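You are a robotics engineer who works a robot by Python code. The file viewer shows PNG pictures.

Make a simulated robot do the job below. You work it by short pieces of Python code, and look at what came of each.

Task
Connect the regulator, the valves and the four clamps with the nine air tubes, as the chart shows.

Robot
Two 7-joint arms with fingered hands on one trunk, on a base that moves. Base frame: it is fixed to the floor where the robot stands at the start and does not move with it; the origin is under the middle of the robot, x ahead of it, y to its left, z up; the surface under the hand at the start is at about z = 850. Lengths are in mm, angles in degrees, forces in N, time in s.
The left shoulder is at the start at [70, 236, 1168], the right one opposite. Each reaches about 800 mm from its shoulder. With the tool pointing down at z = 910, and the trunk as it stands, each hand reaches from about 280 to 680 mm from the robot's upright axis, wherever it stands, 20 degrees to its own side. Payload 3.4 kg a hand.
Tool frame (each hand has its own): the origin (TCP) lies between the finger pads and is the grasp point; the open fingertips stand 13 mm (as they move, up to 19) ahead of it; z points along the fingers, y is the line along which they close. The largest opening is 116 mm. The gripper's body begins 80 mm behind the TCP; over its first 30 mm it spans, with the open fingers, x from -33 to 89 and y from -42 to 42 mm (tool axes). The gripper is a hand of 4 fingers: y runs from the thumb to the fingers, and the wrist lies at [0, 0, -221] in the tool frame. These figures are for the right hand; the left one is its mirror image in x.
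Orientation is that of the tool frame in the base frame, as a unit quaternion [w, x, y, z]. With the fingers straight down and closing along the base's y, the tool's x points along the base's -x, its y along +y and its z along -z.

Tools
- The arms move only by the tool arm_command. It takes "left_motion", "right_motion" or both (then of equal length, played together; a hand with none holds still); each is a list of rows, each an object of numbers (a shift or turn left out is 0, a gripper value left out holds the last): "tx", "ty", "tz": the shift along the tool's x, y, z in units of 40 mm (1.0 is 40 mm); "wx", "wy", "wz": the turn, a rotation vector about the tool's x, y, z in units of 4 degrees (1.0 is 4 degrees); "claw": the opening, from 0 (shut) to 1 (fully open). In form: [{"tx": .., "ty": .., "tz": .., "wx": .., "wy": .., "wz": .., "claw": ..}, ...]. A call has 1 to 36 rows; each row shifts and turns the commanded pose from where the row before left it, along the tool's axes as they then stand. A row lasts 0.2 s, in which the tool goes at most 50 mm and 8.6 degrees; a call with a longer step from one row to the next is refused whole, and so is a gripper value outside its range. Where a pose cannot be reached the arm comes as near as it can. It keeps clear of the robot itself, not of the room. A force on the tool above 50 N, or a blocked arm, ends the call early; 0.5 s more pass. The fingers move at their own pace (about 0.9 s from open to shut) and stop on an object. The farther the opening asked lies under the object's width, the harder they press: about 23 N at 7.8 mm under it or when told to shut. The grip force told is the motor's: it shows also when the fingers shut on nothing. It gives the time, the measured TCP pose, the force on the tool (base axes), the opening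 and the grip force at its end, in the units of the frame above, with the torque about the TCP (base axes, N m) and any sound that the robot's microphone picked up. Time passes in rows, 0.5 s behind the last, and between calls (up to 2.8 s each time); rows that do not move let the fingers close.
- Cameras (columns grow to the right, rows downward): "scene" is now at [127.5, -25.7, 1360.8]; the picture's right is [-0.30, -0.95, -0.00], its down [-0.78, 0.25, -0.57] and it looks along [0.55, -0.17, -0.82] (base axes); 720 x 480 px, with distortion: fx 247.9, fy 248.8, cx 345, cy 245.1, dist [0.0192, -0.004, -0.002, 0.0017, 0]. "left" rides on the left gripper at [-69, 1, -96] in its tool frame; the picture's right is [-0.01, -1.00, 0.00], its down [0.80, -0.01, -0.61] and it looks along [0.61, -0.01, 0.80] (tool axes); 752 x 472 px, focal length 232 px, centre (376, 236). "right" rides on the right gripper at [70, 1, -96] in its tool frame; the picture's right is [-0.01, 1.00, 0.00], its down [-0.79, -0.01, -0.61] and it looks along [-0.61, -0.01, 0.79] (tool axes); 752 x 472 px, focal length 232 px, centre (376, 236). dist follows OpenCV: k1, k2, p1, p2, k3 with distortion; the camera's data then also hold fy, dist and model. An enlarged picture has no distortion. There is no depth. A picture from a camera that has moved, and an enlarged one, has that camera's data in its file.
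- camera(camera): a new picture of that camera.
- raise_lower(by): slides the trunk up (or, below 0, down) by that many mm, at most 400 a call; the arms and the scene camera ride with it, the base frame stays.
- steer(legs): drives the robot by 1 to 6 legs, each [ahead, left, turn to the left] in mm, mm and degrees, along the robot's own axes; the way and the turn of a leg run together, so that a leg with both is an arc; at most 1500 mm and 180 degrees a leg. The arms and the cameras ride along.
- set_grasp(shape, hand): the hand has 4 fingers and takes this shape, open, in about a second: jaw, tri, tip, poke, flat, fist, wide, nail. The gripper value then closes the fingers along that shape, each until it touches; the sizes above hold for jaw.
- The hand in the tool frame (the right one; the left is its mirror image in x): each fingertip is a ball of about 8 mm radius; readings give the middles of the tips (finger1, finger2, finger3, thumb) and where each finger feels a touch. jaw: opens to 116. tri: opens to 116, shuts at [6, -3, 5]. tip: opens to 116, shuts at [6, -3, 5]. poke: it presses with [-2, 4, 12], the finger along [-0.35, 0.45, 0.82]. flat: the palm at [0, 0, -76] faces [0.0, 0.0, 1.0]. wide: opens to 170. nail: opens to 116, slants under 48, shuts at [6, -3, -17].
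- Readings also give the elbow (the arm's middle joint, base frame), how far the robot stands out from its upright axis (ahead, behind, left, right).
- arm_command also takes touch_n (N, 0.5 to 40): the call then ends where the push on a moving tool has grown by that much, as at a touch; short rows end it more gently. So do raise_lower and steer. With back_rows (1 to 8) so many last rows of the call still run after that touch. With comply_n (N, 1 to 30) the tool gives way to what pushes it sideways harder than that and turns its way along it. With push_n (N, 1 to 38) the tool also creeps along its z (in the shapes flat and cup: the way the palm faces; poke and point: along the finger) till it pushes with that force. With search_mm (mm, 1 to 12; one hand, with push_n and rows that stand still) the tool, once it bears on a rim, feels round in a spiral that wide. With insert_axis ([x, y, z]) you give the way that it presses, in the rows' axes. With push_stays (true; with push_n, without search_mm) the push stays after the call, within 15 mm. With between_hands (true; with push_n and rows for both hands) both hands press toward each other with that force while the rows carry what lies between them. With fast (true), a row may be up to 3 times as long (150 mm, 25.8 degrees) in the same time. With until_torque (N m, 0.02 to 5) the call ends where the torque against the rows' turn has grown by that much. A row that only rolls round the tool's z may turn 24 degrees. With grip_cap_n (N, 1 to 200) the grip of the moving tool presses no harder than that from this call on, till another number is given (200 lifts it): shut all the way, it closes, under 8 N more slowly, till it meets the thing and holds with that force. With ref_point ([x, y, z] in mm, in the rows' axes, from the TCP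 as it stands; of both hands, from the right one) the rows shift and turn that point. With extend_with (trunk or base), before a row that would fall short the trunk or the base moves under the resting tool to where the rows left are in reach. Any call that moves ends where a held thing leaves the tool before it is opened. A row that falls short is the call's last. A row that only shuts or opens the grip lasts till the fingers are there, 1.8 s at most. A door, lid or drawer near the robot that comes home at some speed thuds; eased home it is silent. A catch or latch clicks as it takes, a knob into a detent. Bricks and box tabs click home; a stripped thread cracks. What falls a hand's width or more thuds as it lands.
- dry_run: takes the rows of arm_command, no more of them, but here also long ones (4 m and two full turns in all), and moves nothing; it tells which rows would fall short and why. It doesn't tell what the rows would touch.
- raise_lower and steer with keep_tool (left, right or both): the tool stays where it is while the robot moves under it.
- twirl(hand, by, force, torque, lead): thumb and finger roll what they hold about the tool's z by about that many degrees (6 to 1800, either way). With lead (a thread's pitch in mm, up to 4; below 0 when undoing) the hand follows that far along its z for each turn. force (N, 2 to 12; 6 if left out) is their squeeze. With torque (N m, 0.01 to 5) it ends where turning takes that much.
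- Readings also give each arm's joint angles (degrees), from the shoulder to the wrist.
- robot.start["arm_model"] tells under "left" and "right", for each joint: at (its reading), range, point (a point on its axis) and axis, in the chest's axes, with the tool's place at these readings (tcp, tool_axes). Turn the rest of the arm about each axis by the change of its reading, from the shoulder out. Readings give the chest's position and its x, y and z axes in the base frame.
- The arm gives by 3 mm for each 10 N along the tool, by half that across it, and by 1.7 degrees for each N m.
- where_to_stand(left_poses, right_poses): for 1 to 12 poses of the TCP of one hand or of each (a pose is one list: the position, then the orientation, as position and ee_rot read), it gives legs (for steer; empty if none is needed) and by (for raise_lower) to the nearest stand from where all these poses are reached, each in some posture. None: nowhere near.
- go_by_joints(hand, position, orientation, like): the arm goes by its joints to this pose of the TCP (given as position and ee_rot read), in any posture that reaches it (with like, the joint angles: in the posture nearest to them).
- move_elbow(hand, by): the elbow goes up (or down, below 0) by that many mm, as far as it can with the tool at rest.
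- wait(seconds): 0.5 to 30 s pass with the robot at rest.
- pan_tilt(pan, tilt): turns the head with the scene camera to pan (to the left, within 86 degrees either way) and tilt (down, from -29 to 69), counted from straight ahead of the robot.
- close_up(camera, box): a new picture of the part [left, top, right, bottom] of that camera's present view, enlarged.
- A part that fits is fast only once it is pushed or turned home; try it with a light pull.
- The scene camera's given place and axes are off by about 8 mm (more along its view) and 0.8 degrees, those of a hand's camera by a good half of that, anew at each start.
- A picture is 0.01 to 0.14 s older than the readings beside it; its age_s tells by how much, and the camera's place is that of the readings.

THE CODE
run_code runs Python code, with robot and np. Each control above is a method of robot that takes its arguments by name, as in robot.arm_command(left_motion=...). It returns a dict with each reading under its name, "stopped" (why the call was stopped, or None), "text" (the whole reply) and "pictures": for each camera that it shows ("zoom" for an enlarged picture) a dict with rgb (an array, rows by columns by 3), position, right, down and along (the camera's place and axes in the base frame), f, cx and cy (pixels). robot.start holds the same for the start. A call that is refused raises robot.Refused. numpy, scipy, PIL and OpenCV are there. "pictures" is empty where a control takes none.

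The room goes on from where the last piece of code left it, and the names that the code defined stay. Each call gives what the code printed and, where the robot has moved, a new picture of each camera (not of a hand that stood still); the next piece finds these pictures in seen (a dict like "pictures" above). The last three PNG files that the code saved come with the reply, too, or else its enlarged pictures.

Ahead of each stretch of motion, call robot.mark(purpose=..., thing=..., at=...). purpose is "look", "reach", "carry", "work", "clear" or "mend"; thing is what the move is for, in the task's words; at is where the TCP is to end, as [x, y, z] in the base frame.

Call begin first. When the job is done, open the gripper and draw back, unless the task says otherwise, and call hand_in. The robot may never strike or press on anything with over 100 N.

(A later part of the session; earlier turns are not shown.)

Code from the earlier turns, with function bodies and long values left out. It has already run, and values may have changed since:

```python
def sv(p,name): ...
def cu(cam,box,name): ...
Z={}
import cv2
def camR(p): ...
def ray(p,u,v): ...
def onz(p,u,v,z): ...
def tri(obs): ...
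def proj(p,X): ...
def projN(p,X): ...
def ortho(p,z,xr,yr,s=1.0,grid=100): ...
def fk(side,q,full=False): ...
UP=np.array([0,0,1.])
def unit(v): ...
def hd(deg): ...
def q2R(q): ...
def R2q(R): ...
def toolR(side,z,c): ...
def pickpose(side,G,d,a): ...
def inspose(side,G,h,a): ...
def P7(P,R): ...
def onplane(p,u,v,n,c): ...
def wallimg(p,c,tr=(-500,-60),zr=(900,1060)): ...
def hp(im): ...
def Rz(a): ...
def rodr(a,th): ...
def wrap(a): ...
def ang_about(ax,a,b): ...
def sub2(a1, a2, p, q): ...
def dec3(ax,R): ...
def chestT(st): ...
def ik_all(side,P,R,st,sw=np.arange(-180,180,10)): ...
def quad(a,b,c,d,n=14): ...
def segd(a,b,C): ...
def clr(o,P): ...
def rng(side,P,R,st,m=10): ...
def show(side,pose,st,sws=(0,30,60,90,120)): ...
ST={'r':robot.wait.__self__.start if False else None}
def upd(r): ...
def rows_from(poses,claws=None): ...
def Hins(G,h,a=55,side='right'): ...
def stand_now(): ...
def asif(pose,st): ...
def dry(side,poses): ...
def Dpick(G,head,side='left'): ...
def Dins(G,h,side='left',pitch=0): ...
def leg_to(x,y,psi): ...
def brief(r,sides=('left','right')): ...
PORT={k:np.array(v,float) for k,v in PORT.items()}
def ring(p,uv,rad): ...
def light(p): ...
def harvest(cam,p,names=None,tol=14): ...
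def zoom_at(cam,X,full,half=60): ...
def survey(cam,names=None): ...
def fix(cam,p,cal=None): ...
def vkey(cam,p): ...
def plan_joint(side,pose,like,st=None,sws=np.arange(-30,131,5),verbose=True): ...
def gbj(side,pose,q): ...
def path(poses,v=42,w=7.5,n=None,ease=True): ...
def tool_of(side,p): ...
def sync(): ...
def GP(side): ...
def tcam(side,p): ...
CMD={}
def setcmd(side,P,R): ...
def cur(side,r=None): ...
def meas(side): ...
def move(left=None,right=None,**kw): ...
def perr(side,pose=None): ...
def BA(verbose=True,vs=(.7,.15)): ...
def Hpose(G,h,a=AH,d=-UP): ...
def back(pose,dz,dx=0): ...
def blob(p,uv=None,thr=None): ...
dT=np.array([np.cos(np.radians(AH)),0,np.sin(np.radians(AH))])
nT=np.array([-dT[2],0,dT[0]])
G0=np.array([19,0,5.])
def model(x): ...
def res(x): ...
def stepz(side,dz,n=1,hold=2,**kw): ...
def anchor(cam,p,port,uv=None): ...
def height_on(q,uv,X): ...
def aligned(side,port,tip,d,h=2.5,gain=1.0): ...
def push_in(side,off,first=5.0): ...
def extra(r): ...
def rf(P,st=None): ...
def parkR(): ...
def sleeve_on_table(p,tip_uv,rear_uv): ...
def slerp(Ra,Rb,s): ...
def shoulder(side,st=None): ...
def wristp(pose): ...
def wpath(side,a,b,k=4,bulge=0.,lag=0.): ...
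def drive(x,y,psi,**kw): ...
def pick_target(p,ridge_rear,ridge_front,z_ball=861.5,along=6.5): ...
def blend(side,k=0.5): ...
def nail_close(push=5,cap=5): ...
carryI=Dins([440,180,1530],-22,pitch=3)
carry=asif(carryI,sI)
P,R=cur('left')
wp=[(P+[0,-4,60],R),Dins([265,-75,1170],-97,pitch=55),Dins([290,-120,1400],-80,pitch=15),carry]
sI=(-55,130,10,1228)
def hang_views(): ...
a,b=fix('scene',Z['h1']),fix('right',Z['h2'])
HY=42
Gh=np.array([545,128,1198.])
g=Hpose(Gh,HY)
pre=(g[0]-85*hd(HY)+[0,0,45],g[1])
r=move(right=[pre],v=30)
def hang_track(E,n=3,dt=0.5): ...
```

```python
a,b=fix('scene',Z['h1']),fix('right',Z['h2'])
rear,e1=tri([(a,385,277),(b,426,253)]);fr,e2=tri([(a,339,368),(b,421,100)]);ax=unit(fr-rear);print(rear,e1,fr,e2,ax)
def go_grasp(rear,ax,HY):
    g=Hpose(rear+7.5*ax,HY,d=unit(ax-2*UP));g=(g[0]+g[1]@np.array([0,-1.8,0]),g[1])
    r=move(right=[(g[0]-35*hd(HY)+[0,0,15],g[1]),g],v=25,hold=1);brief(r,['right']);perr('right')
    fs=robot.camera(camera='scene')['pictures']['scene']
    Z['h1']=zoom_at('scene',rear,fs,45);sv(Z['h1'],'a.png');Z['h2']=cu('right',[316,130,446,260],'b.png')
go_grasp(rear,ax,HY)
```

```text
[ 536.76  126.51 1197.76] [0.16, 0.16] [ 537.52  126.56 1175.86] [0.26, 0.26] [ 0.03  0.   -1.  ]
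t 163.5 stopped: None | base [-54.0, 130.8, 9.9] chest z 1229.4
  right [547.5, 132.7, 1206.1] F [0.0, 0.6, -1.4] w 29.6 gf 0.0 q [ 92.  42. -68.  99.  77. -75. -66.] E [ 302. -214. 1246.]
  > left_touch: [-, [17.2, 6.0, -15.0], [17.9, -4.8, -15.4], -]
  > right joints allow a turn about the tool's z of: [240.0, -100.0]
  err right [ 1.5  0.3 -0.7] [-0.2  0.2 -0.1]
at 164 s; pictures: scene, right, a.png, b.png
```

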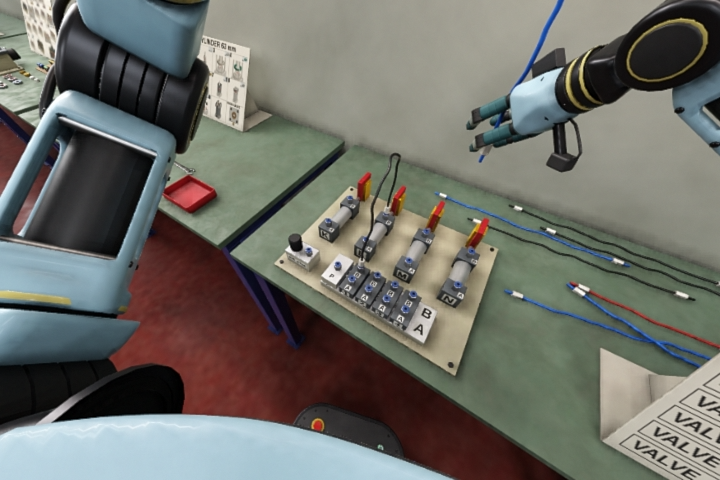

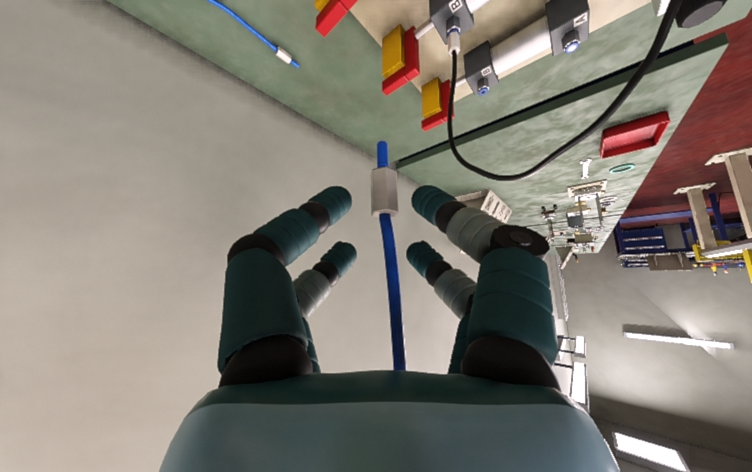

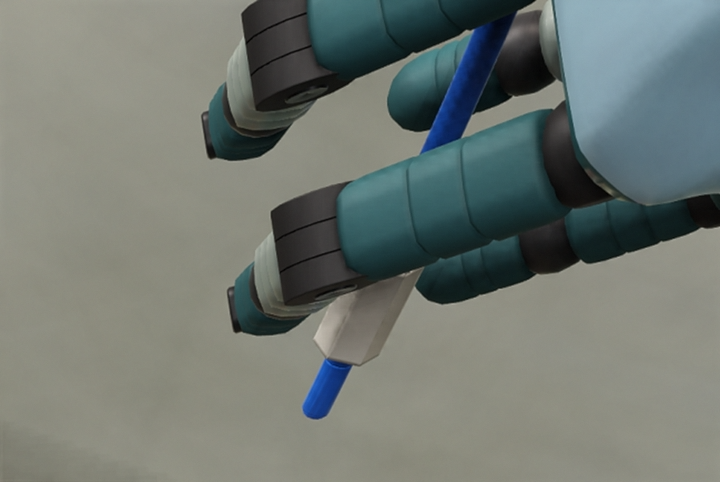

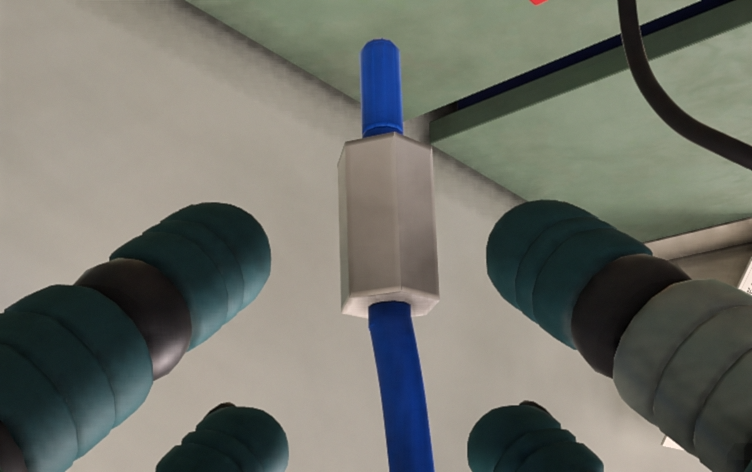

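```python
def grasp_fix(uv_s_tip,uv_r_tip,col,close=True):
    a,b=fix('scene',Z['h1']),fix('right',Z['h2']);P,R=tool_of('right',Z['h2'])
    tip,e=tri([(a,*uv_s_tip),(b,*uv_r_tip)]);v=R.T@(tip-P)-G0;print('tip along, ahead',(v@dT).round(1),(v@nT).round(1),e)
    dy=(col-379)/842*116;dl=np.array([0,dy,0])+0.8*(v@nT)*nT+(v@dT-30.5)*dT;print('shift',dl)
    P,R=cur('right');r=move(right=[(P+R@dl,R)],check=False)
    r=upd(robot.arm_command(right_motion=[{"claw":0.0},{"tz":0}]));brief(r,['right'])
    Z['h2']=cu('right',[316,130,446,260],'b.png')
grasp_fix((315,411),(380,48),388)
```

```text
tip along, ahead 30.4 -2.0 [0.34, 0.34]
shift [ 1.12  1.24 -1.18]
t 165.9 stopped: None | base [-54.0, 130.8, 9.9] chest z 1229.4
  right [545.9, 134.1, 1207.6] F [0.7, -0.5, 0.4] w 0.2 gf 22.8 q [ 92.  42. -68.  99.  77. -75. -65.] E [ 304. -215. 1246.]
  > left_touch: [-, [18.0, 6.4, -15.5], [17.8, -5.1, -14.2], -]
  > right joints allow a turn about the tool's z of: [240.0, -100.0]
at 166 s; pictures: scene, right, b.png
```

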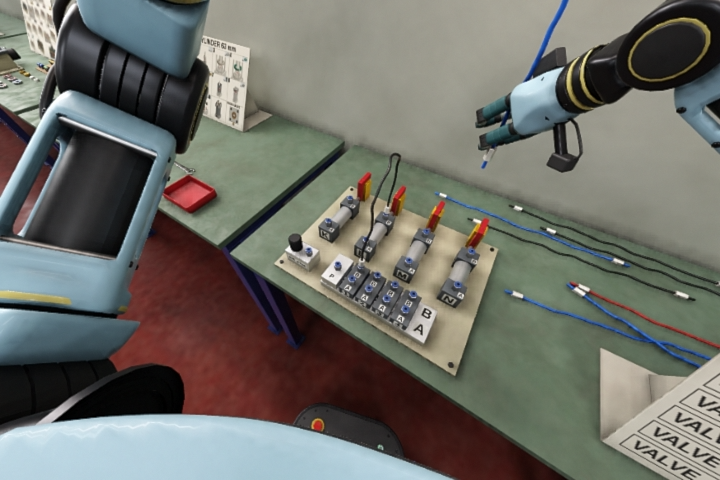

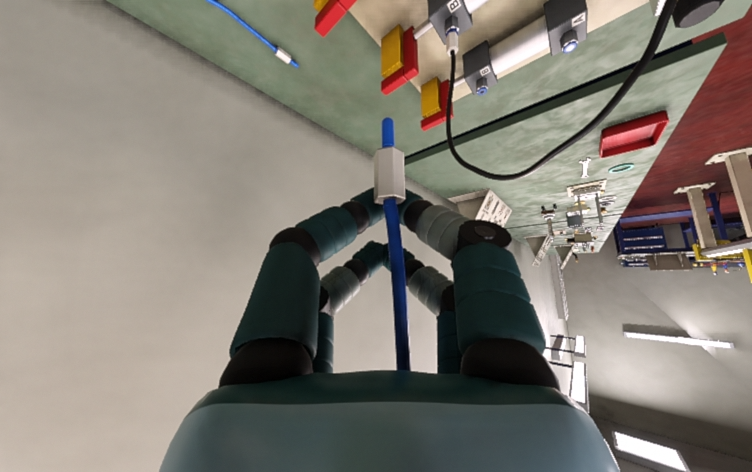

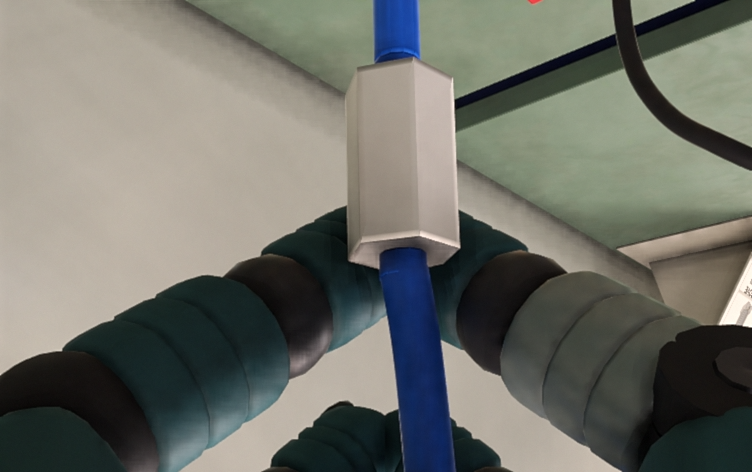

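```python
robot.mark(purpose="mend",thing="free end of the first blue air tube",at=cur('right')[0].round().tolist())
r=upd(robot.arm_command(right_motion=[{"claw":24/116}]))
r=upd(robot.wait(seconds=4))
fs=robot.camera(camera='scene')['pictures']['scene']
for i in range(3):
    Z['h2']=cu('right',[316,130,446,260],'abc'[i]+'.png');print(ST['r']['time'])
    if i<2: upd(robot.wait(seconds=0.5))
Z['h1']=zoom_at('scene',rear,fs,45)
```

```text
171.3
171.8
172.3
at 172 s; pictures: scene, right, a.png, b.png, c.png
```

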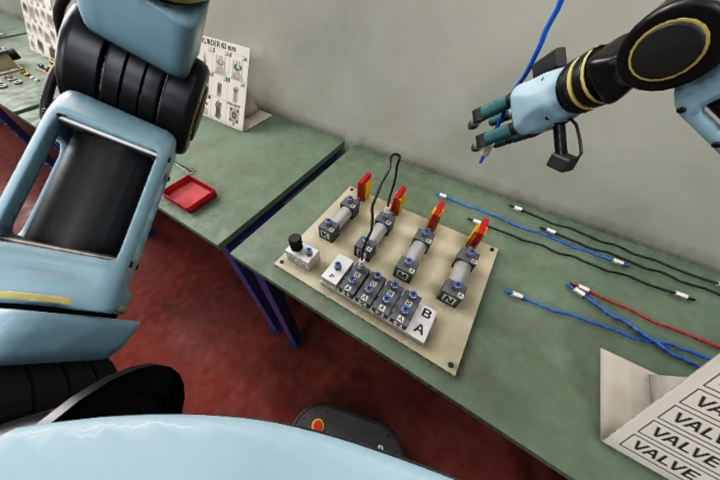

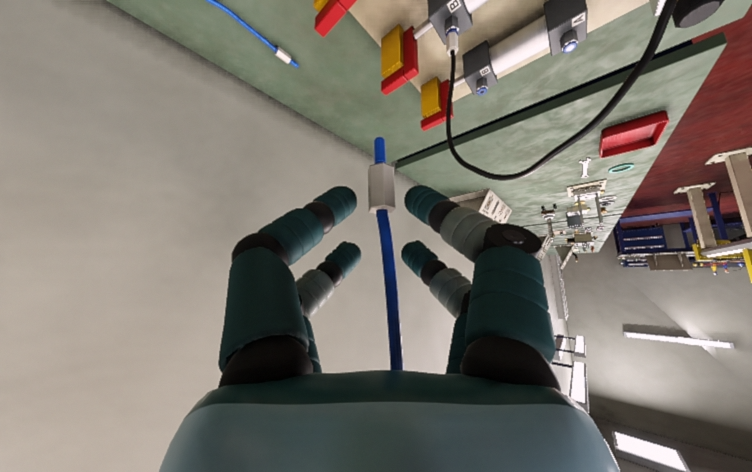

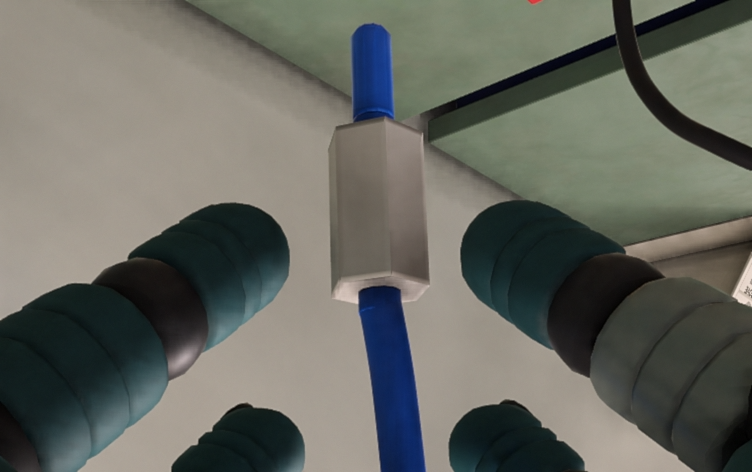

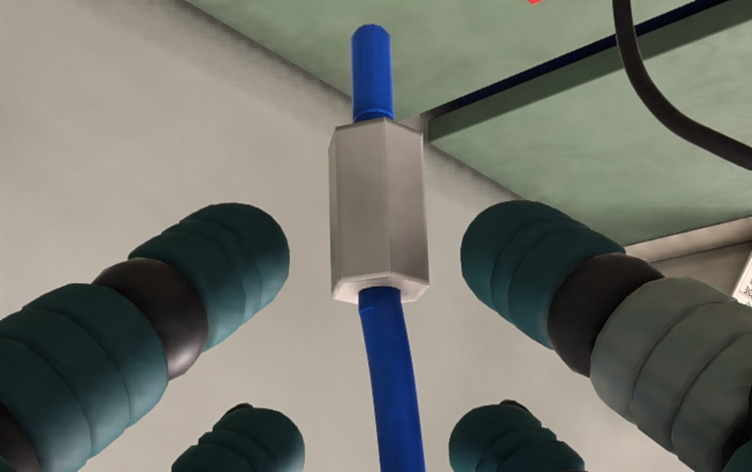

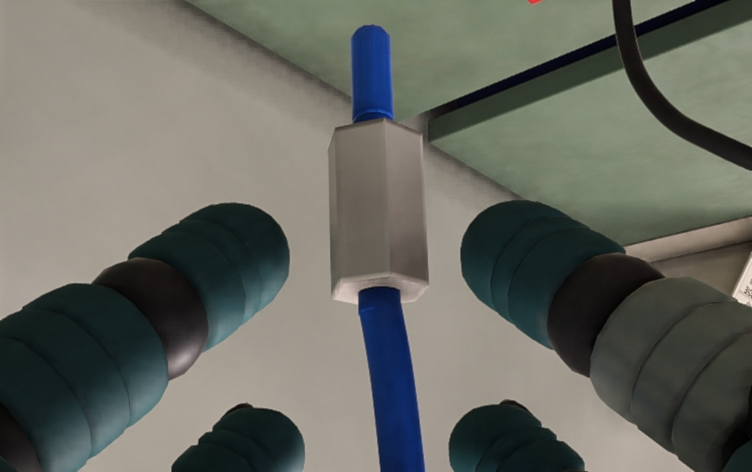

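```python
sv(Z['h1'],'a.png')
t=tcam('right',Z['h2']);Rr=cur('right')[1];dW=Rr.T@(-UP);print('down in tool',dW,dT)
for off in (-6,-4,-2,0,2):
    q=[onplane(t,*uv,nT,nT@G0+off) for uv in ((380,290),(371,35))];print(off,((q[0]-G0)@dT).round(1),((q[1]-G0)@dT).round(1),np.linalg.norm(q[0]-q[1]).round(1))
```

```text
down in tool [0.68 0.01 0.74] [0.67 0.   0.74]
-6 -6.8 30.3 37.0
-4 -6.2 31.6 37.7
-2 -5.6 32.9 38.4
0 -4.9 34.2 39.1
2 -4.3 35.5 39.8
at 172 s; pictures: a.png
```

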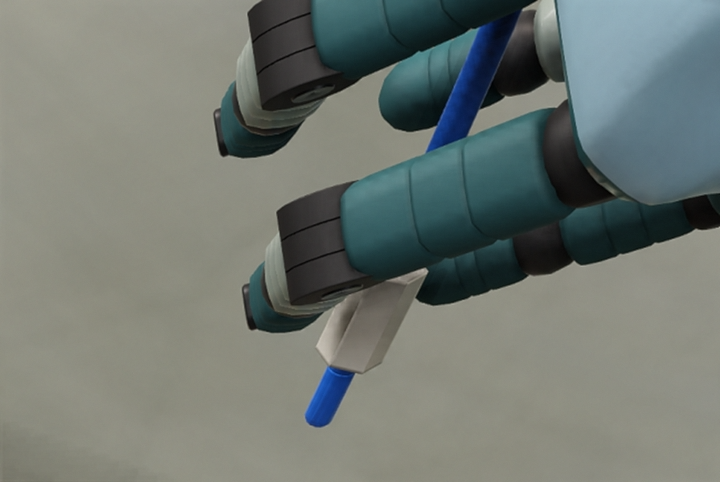

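```python
def grasp_fix(uv_s_tip,uv_r_tip,uv_r_rear,close=True):
    t=tcam('right',Z['h2']);L=[]
    for off in (-5,5):
        q=[onplane(t,*uv,nT,nT@G0+off) for uv in (uv_r_rear,uv_r_tip)];L.append(np.linalg.norm(q[0]-q[1]))
    off1=-5+10*(37.7-L[0])/(L[1]-L[0]);off=off1
    if uv_s_tip is not None:
        a,b=fix('scene',Z['h1']),fix('right',Z['h2']);P,R=tool_of('right',Z['h2'])
        tip,e=tri([(a,*uv_s_tip),(b,*uv_r_tip)]);off2=(R.T@(tip-P)-G0)@nT;off=0.5*(off1+off2);print('ahead by size',round(off1,1),'by two views',round(off2,1),e)
    rr=(onplane(t,*uv_r_rear,nT,nT@G0+off)-G0)@dT;col=0.8*uv_r_rear[0]+0.2*uv_r_tip[0]
    dl=np.array([0,(col-378)/842*116,0])+(off-0.3)*nT+(rr+8.0)*dT;print('rear at',round(rr,1),'shift',dl)
    P,R=cur('right');r=move(right=[(P+R@dl,R)],check=False)
    r=upd(robot.arm_command(right_motion=[{"claw":0.0},{"tz":0}],grip_cap_n=7));print(r['right_grip_width'],r['right_grip_force'],r.get('right_touch'))
    Z['h3']=cu('right',[316,130,446,260],'a.png')
    r=upd(robot.arm_command(right_motion=[{"claw":0.0},{"tz":0}],grip_cap_n=200));brief(r,['right'])
    Z['h2']=cu('right',[316,130,446,260],'b.png')
grasp_fix((317,419),(371,35),(380,290))
```

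```text
ahead by size -4.1 by two views -4.2 [0.31, 0.31]
rear at -6.2 shift [ 4.5   0.03 -1.65]
6.9 7.3 [[18.5, 7.3, 4.4], None, None, [18.5, -6.5, 3.5]]
t 175.0 stopped: None | base [-53.9, 130.8, 9.9] chest z 1229.4
  right [542.0, 129.7, 1204.9] F [-0.3, -0.1, -0.7] w 6.0 gf 22.6 q [ 92.  43. -68. 100.  78. -75. -65.] E [ 299. -214. 1247.]
  > left_touch: [-, [18.0, 6.0, -15.0], [18.2, -5.0, -15.0], -]
  > right_touch: [[18.4, 7.1, 3.8], -, -, [19.4, -5.5, 3.2]]
  > right joints allow a turn about the tool's z of: [240.0, -100.0]
at 175 s; pictures: scene, right, a.png, b.png
```

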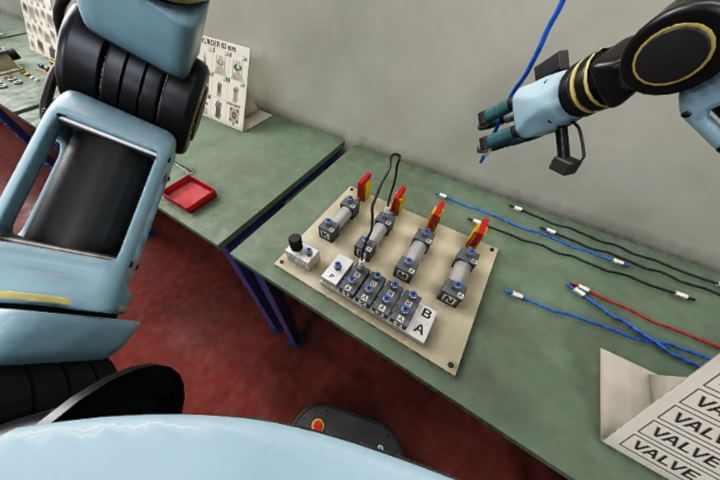

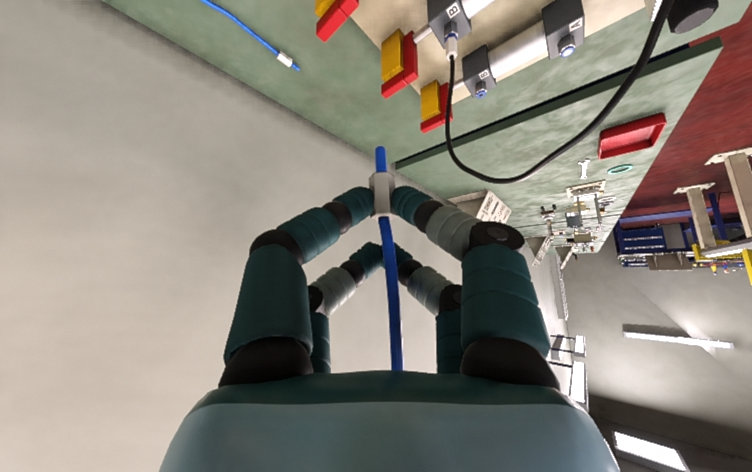

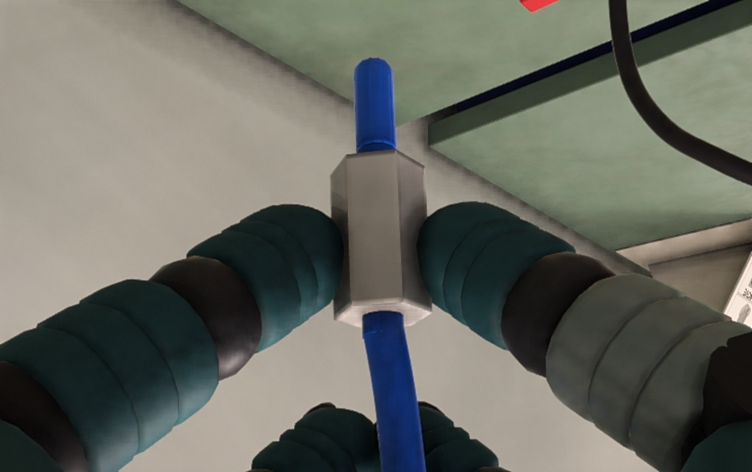

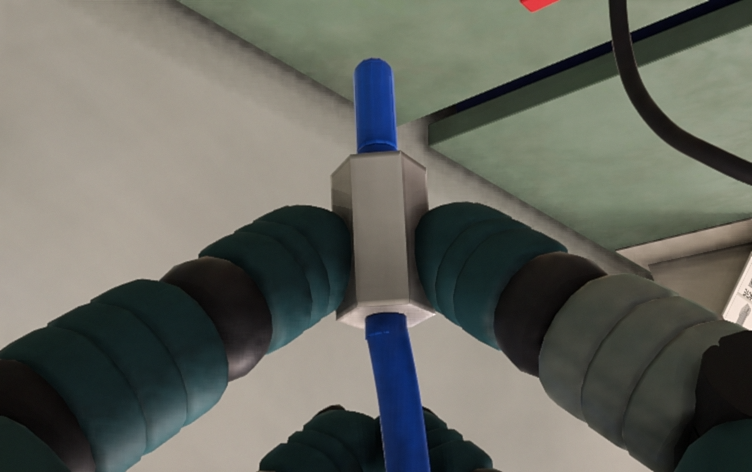

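```python
blend('left',0.6);blend('right',0.5)
hR=Hpose(PORT['LA']+[0,0,30+10],75)
hL=Dins(PORT['1A']+[0,0,31+16],-5,pitch=8)
wl=[Dins([410,215,1400],-3,pitch=4),Dins([362,248,1230],17,pitch=5),Dins([342,268,1080],10,pitch=7),hL]
wr=[Hpose([500,150,1110],55),Hpose([455,215,1010],72),Hpose([456,275,975],75),hR]
for p in wl: print(round(np.linalg.norm(wristp(p)-shoulder('left'))),end=' ')
move(left=wl,right=wr,v=26,dryonly=True)
```

```text
345 273 247 279 24 rows; every row is in reach
left fingertips at the last pose, as now bent (base frame): [[347.0, 289.0, 1009.0], [341.0, 293.0, 972.0], [339.0, 271.0, 972.0], [346.0, 273.0, 1009.0]]
right fingertips at the last pose, as now bent (base frame): [[449.0, 301.0, 970.0], [463.0, 326.0, 995.0], [473.0, 323.0, 996.0], [470.0, 294.0, 970.0]]
at 175 s; pictures: scene
```

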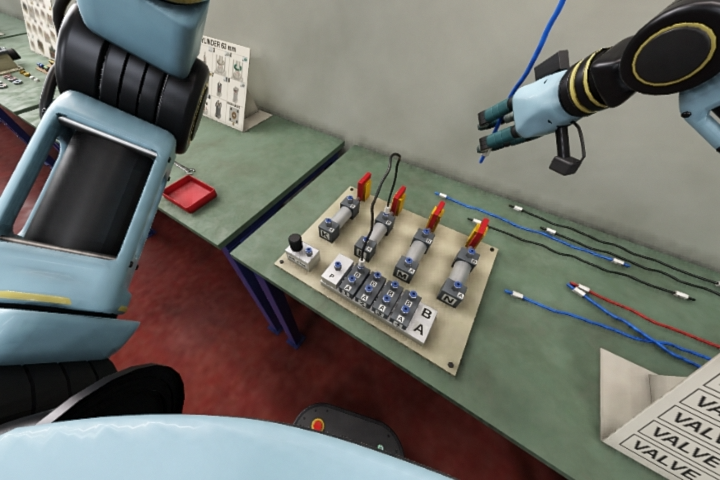

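```python
def both_check(wl,wr,v=26,w=7.5):
    a,b=[cur('left')]+wl,[cur('right')]+wr;N=max(len(path(x,v,w))-1 for x in (a,b));pa,pb=path(a,v,w,n=N),path(b,v,w,n=N);ds=[];hs=[]
    for (P,R),(Q,S) in zip(pa,pb):
        ds.append(np.linalg.norm(P+R@GP('left')-Q-S@G0))
        A=np.array([P+R@x for x in ([19,55,-45],[19,-55,-45],[-19,55,-45],[-19,-55,-45],[0,0,-17],[0,0,-100],[-80,0,-100],[0,0,-160],[0,0,-221])]);B=np.array([Q+S@x for x in ([19,40,-39],[19,-40,-39],[-19,40,-39],[-19,-40,-39],[0,0,5],[0,0,-100],[80,0,-100],[0,0,-160],[0,0,-221])])
        ra=np.array([12,12,12,12,25,48,16,42,55]);hs.append((np.linalg.norm(A[:,None]-B[None],axis=2)-ra[:,None]-ra[None]).min())
    print('ends apart max',round(max(ds)),'hands apart min',round(min(hs)))
    return max(ds)<420 and min(hs)>15
if both_check(wl,wr):
    robot.mark(purpose="carry",thing="first blue air tube, to clamp L port A and valve 1 port A",at=hR[0].round().tolist())
    r=move(left=wl,right=wr,v=26);brief(r);perr('left');perr('right');print(r['left_fingertips'][1:3])
    Z['i1']=cu('right',[316,100,446,230],'a.png');Z['i4']=cu('left',[346,240,416,345],'b.png')
```

```text
ends apart max 368 hands apart min 33
t 181.7 stopped: None | base [-54.0, 130.8, 9.9] chest z 1226.8
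  left [361.0, 281.0, 988.0] F [-0.3, -0.1, 0.3] w 0.2 gf 4.9 q [  1.  44. -57. 135. -52. -54. 166.] E [ -34.  548. 1014.]
  right [464.7, 310.2, 985.4] F [0.6, 0.4, 0.0] w 6.0 gf 23.3 q [ 72.  22. -81.  89.  74. -50. -90.] E [ 318. -119. 1152.]
  > right_touch: [[17.6, 6.7, 4.0], -, -, [19.3, -5.1, 3.0]]
  > left joints allow a turn about the tool's z of: [360.0, -90.0]
  > right joints allow a turn about the tool's z of: [290.0, -80.0]
  err left [ 1.2 -0.5 -0.3] [-0.1 -0.1  0.2]
  err right [1.  2.2 1. ] [0.2 0.  0.1]
[[18.7, 7.8, -18.4], [18.4, -6.8, -18.9]]
at 182 s; pictures: scene, right, left, a.png, b.png
```

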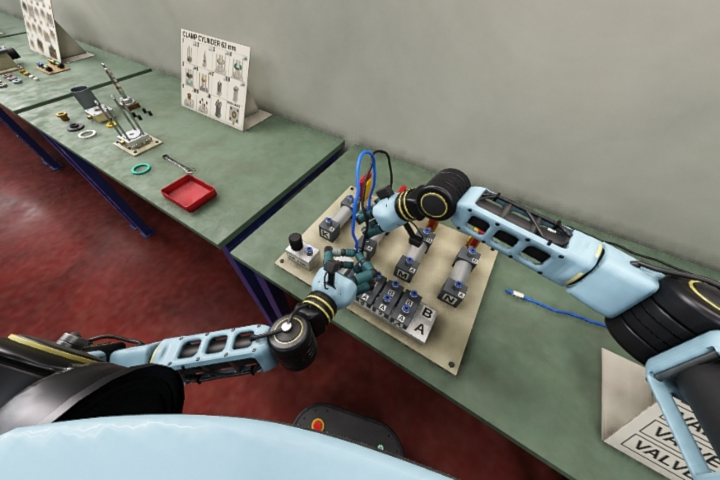

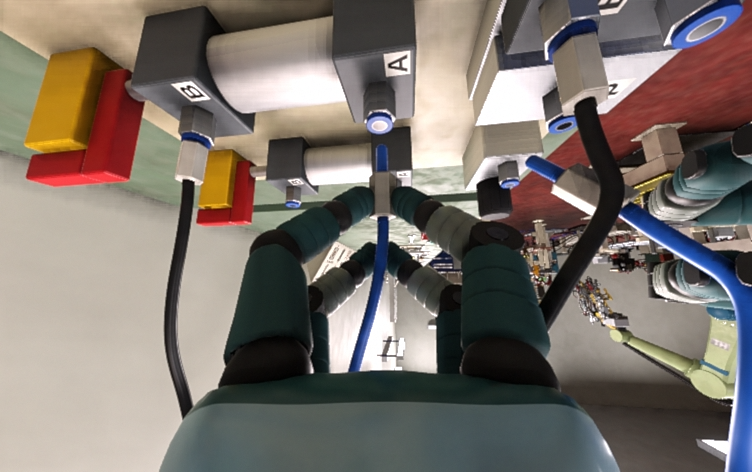

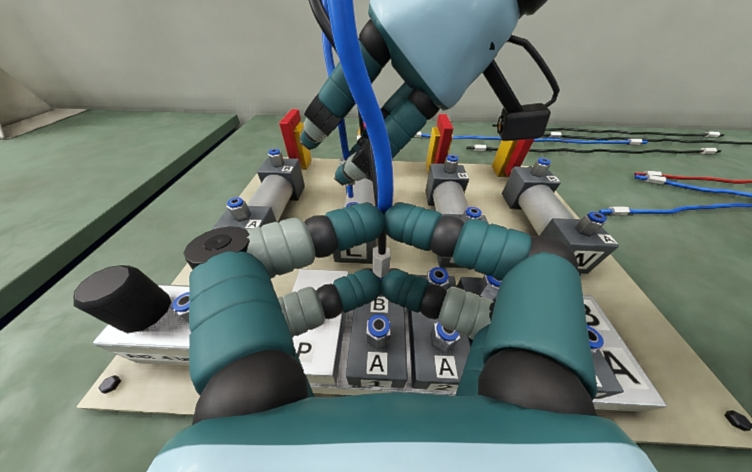

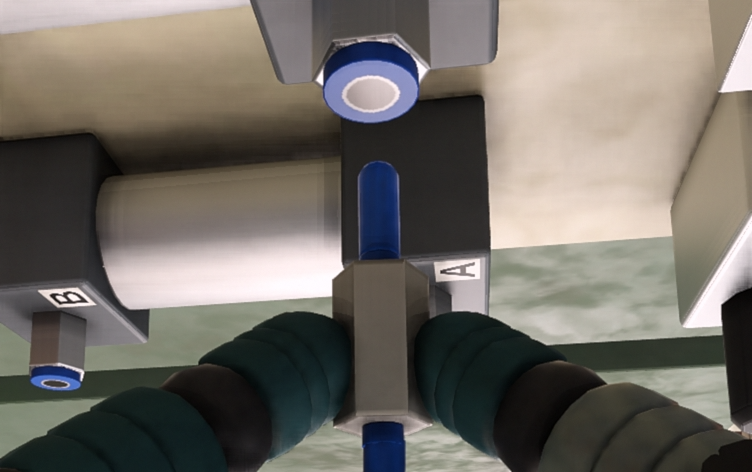

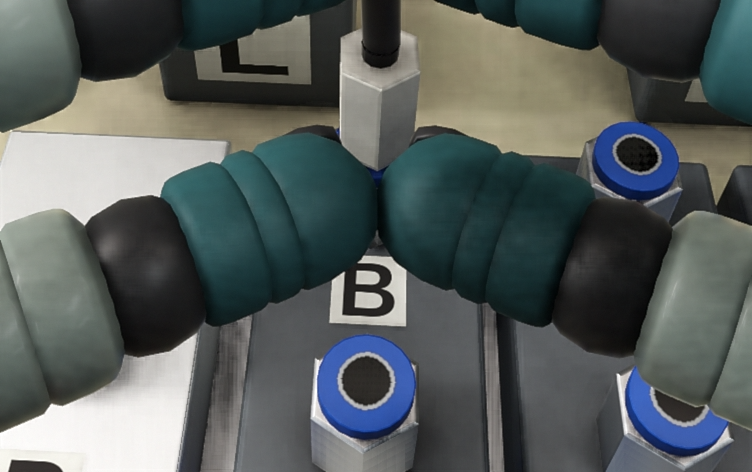

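```python
fs=robot.camera(camera='scene')['pictures']['scene'];fl=robot.camera(camera='left')['pictures']['left']
Z['i2']=zoom_at('scene',PORT['LA']+[0,0,15],fs,40);sv(Z['i2'],'a.png')
Z['i3']=zoom_at('left',PORT['LA']+[0,0,20],fl,50);sv(Z['i3'],'b.png')
Z['i5']=cu('right',[500,110,752,310],'c.png')
```

```text
at 182 s; pictures: a.png, b.png, c.png
```

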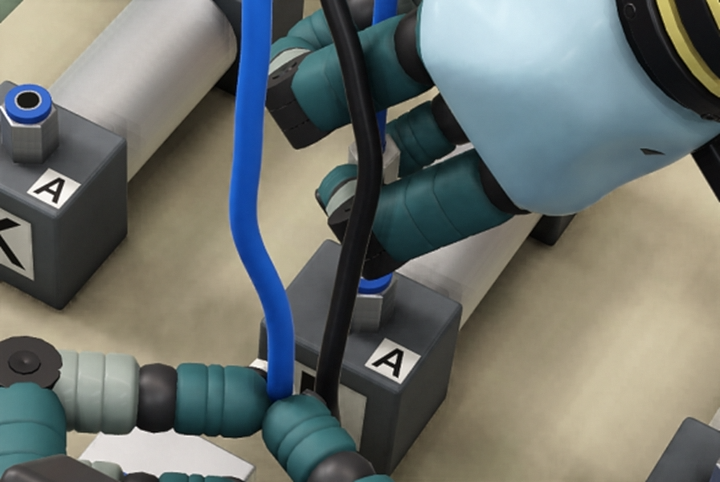

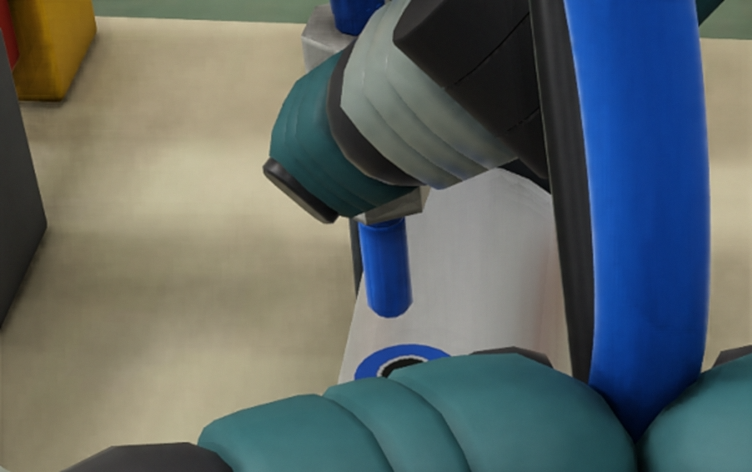

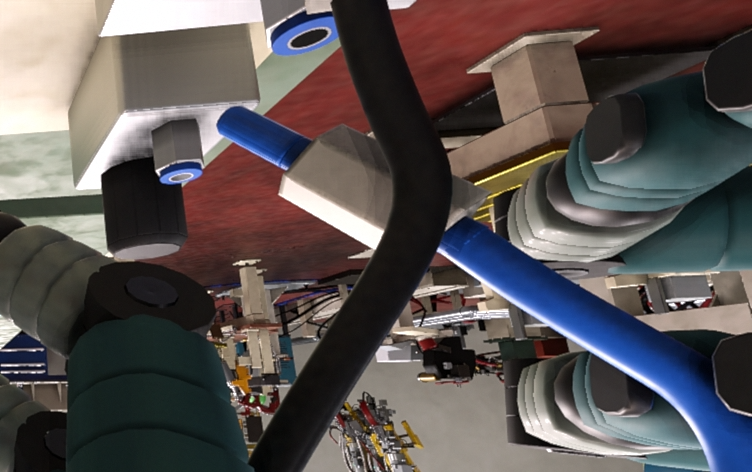

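```python
a=anchor('left',Z['i3'],'LA',(405,374));b=anchor('right',Z['i1'],'LA',(371,93))
tip,e=tri([(a,389,302),(b,378,174)]);rr,e2=tri([(a,348,30),(b,383,424)]);d=unit(tip-rr)
print('tip-port',tip-PORT['LA'],e,e2,'d',d,np.linalg.norm(tip-rr))
t=aligned('right','LA',tip,d)
robot.mark(purpose="carry",thing="first blue air tube, to clamp L port A",at=t[0].round().tolist())
r=move(right=[t],v=5,w=2,hold=1);brief(r,['right'])
Z['i3']=zoom_at('left',PORT['LA']+[0,0,20],fl,50);sv(Z['i3'],'b.png');Z['i1']=cu('right',[316,110,446,220],'a.png')
```

```text
tip-port [-0.63  1.44 12.34] [0.15, 0.15] [0.38, 0.38] d [-0.01 -0.06 -1.  ] 37.44952861073307
t 182.9 stopped: None | base [-53.9, 130.8, 9.9] chest z 1226.8
  right [465.0, 304.0, 976.4] F [0.7, -0.4, -1.0] w 6.0 gf 23.0 q [ 69.  25. -80.  90.  73. -45. -92.] E [ 310. -134. 1138.]
  > right_touch: [[18.1, 7.4, 4.1], -, -, [18.8, -4.7, 2.4]]
  > right joints allow a turn about the tool's z of: [290.0, -80.0]
at 183 s; pictures: scene, right, b.png, a.png
```

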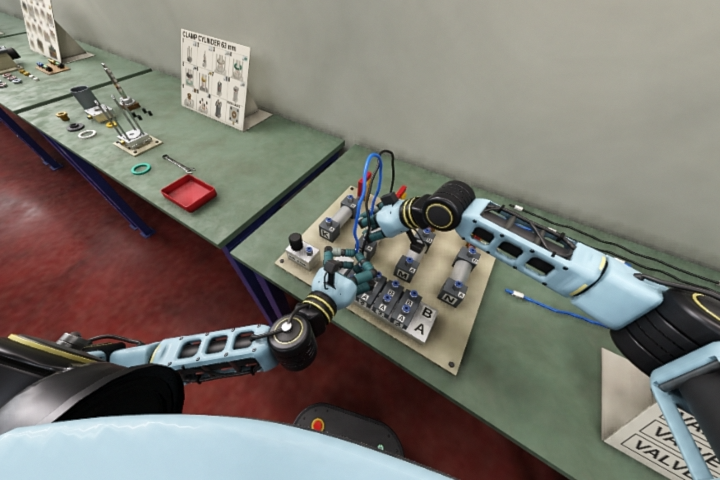

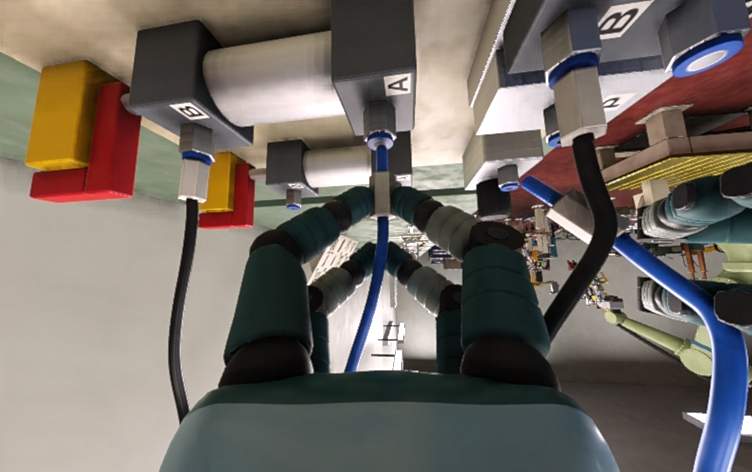

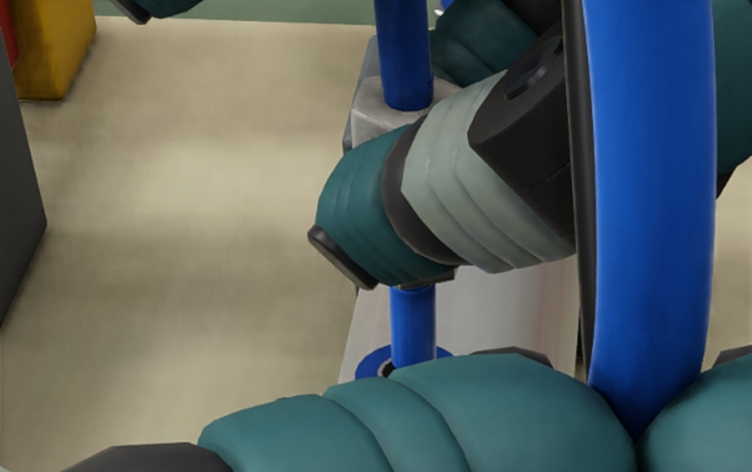

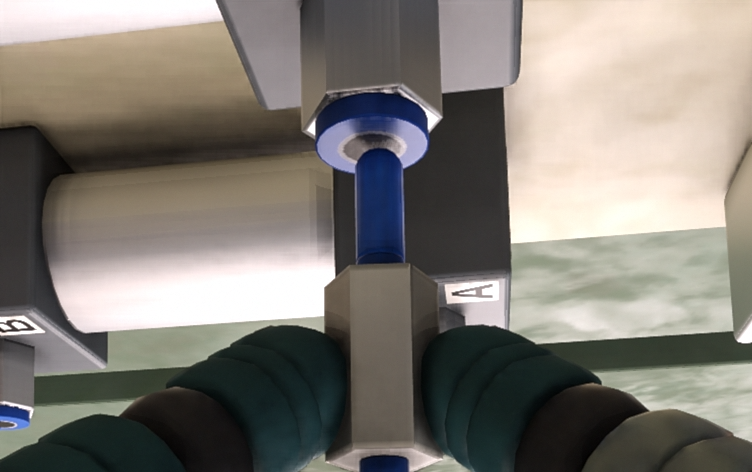

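```python
a=anchor('left',Z['i3'],'LA',(405,374));b=anchor('right',Z['i1'],'LA',(372,146))
def offset_cols(a,ua,b,uvb,port):
    """tip on b's ray where it crosses the image column ua of a"""
    o,d=ray(b,*uvb);o2,d1=ray(a,ua,300);_,d2=ray(a,ua,400);n=np.cross(d1,d2);return o+d*((o2-o)@n)/(d@n)-PORT[port]
off=offset_cols(a,414,b,(379,160),'LA');print(off)
def push_in(side,off,first=4.5,fin=13.5):
    P,R=cur(side);P1=P-[off[0],off[1],0]+[0,0,-max(0,off[2]-1.5)];P2=P-off+[0,0,-first-1.2]
    r=move(**{side:[(P1,R),(P2,R)]},v=2.5,touch_n=7.5,check=False)
    print(' enter',r['stopped'],r[side+'_position'],r[side+'_ft_force'])
    if r['stopped']: return r
    P3=P-off+[0,0,-14-(14 if side=='right' else 9)]
    r=move(**{side:[(P3,R)]},v=3,touch_n=fin,check=False)
    print(' home',r['stopped'] and r['stopped'][:22],r[side+'_position'],r[side+'_ft_force'],'hand depth',round((P-off)[2]-r[side+'_position'][2],1),'gf',r[side+'_grip_force'],extra(r)[1:]);return r
robot.mark(purpose="work",thing="push the first blue air tube into clamp L port A",at=(cur('right')[0]-[0,0,17]).round().tolist())
r=push_in('right',off)
Z['j3']=cu('right',[336,135,426,205],'a.png')
```

```text
[-1.16 -1.31  2.72]
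 enter None [464.8, 304.6, 968.1] [0.2, 0.7, 2.6]
 home stopped in row 8 (righ [464.7, 306.0, 958.1] [-0.5, 1.1, 5.6] hand depth 14.2 gf 23.4 ["stopped in row 8 (right hand): the force on the tool changed by as much as was asked; the commanded pose now lies on the row's line, as far along as the tool got"]
at 187 s; pictures: scene, right, a.png
```

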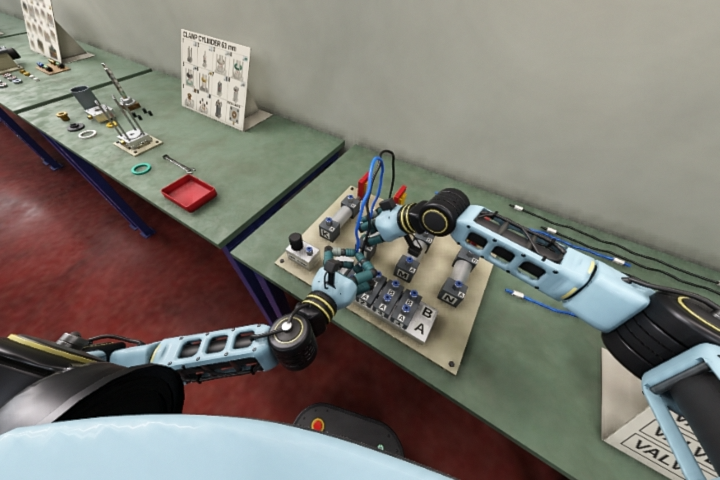

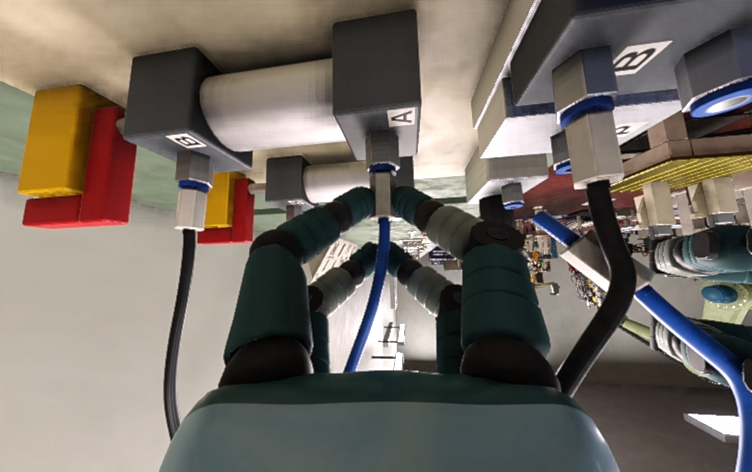

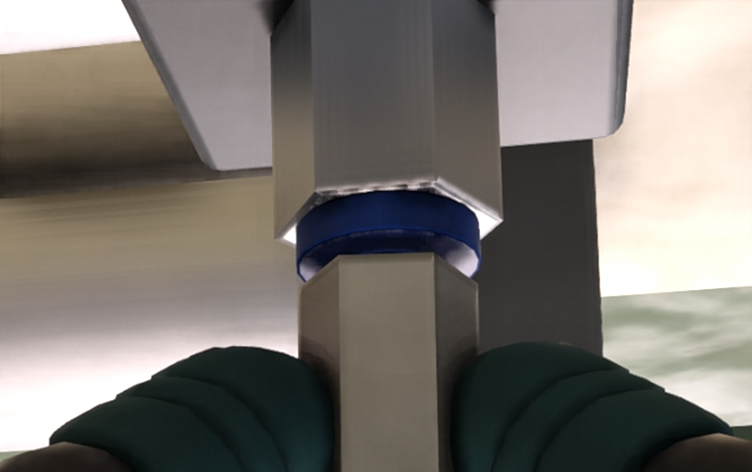

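```python
robot.mark(purpose="mend",thing="steady the first blue air tube for a new grip",at=[345,290,1100])
r=upd(robot.arm_command(right_motion=[{"claw":26/116}]));CMD['right']=meas('right')
P,R=cur('right')
pre=Hpose([335,205,1085],80)
wr=[(P-50*hd(75)+[0,0,15],R),Hpose([420,195,1020],78),pre]
print(both_check([cur('left')],wr))
r=move(right=wr,v=28);brief(r);blend('right')
```

```text
ends apart max 138 hands apart min 37
True
t 192.1 stopped: None | base [-53.9, 130.8, 9.9] chest z 1226.7
  left [360.4, 279.7, 987.3] F [0.0, -0.2, -0.9] w 0.2 gf 5.0 q [  2.  44. -57. 135. -52. -54. 166.] E [ -34.  550. 1013.]
  right [336.2, 213.9, 1100.3] F [0.2, -0.1, -0.5] w 26.9 gf 0.2 q [ 80.  46. -72. 130.  81. -62. -76.] E [ 291. -230. 1200.]
  > right joints allow a turn about the tool's z of: [250.0, -90.0]
at 192 s; pictures: scene, right
```

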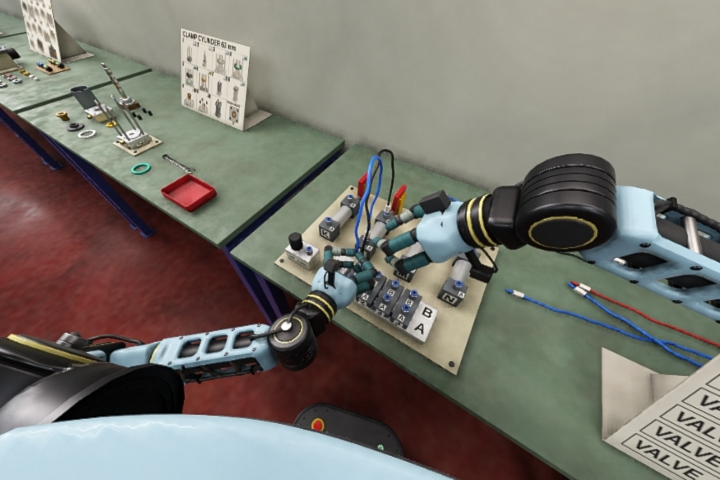

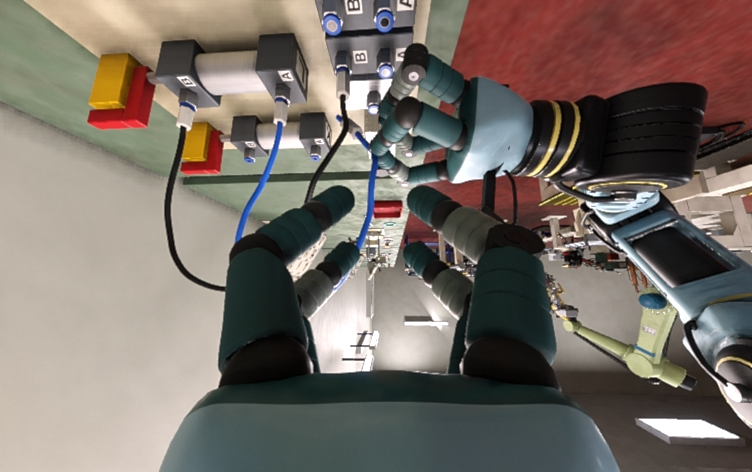

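```python
def bluemask(p):
    im=p['rgb'].astype('f4');return ((im[...,2]-0.5*(im[...,0]+im[...,1]))/(im.sum(2)/3+25)>0.55)
Z['k1']=cu('right',[300,100,440,290],'a.png');Z['k2']=cu('scene',[330,140,420,270],'b.png');Z['k3']=cu('left',[280,0,460,230],'c.png')
b=fix('right',Z['k1']);a=fix('scene',Z['k2']);c=fix('left',Z['k3']);mb=bluemask(b);da=cv2.distanceTransform(bluemask(a).astype('u1'),cv2.DIST_L2,3);dc=cv2.distanceTransform(bluemask(c).astype('u1'),cv2.DIST_L2,3)
for v in range(130,400,25):
    us=np.where(mb[v,300:450])[0]+300
    if len(us)==0: continue
    o,d=ray(b,us.mean(),v);X=o+np.arange(170,260,0.5)[:,None]*d;out=[]
    for q,dd in ((a,da),(c,dc)):
        u,w=projN(q,X);ok=(u>0)&(u<dd.shape[1]-1)&(w>0)&(w<dd.shape[0]-1);s=np.where(ok,dd[np.clip(w,0,dd.shape[0]-1).astype(int),np.clip(u,0,dd.shape[1]-1).astype(int)],0);out.append((X[s.argmax()].round(1),round(float(s.max()),1)))
    print(v,out)
```

```text
130 [(array([ 353. ,  283.2, 1008.6]), 3.7), (array([ 352.8,  282.4, 1009.2]), 4.1)]
155 [(array([ 349.1,  280.4, 1020.6]), 4.8), (array([ 349.6,  282.6, 1019.4]), 13.8)]
180 [(array([ 350.7,  280.5, 1030.1]), 5.7), (array([ 351. ,  282.3, 1029.2]), 15.3)]
205 [(array([ 352.2,  280.7, 1039.3]), 4.8), (array([ 352.6,  283. , 1038.3]), 16.2)]
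230 [(array([ 353.4,  283. , 1047.7]), 5.2), (array([ 353.9,  285.2, 1046.8]), 18.0)]
255 [(array([ 354.,  286., 1056.]), 4.8), (array([ 354.4,  287.8, 1055.3]), 19.1)]
280 [(array([ 355.6,  287.9, 1064.6]), 4.8), (array([ 356.1,  290.3, 1063.9]), 21.0)]
305 [(array([ 358.4,  289.3, 1073.4]), 5.2), (array([ 350.2,  253.9, 1082.6]), 0.0)]
330 [(array([ 361.6,  288.6, 1082.6]), 5.2), (array([ 353.2,  254.9, 1089.8]), 0.0)]
355 [(array([ 364.7,  289. , 1091.4]), 5.2), (array([ 355.9,  255.6, 1097.1]), 0.0)]
at 192 s; pictures: a.png, b.png, c.png
```

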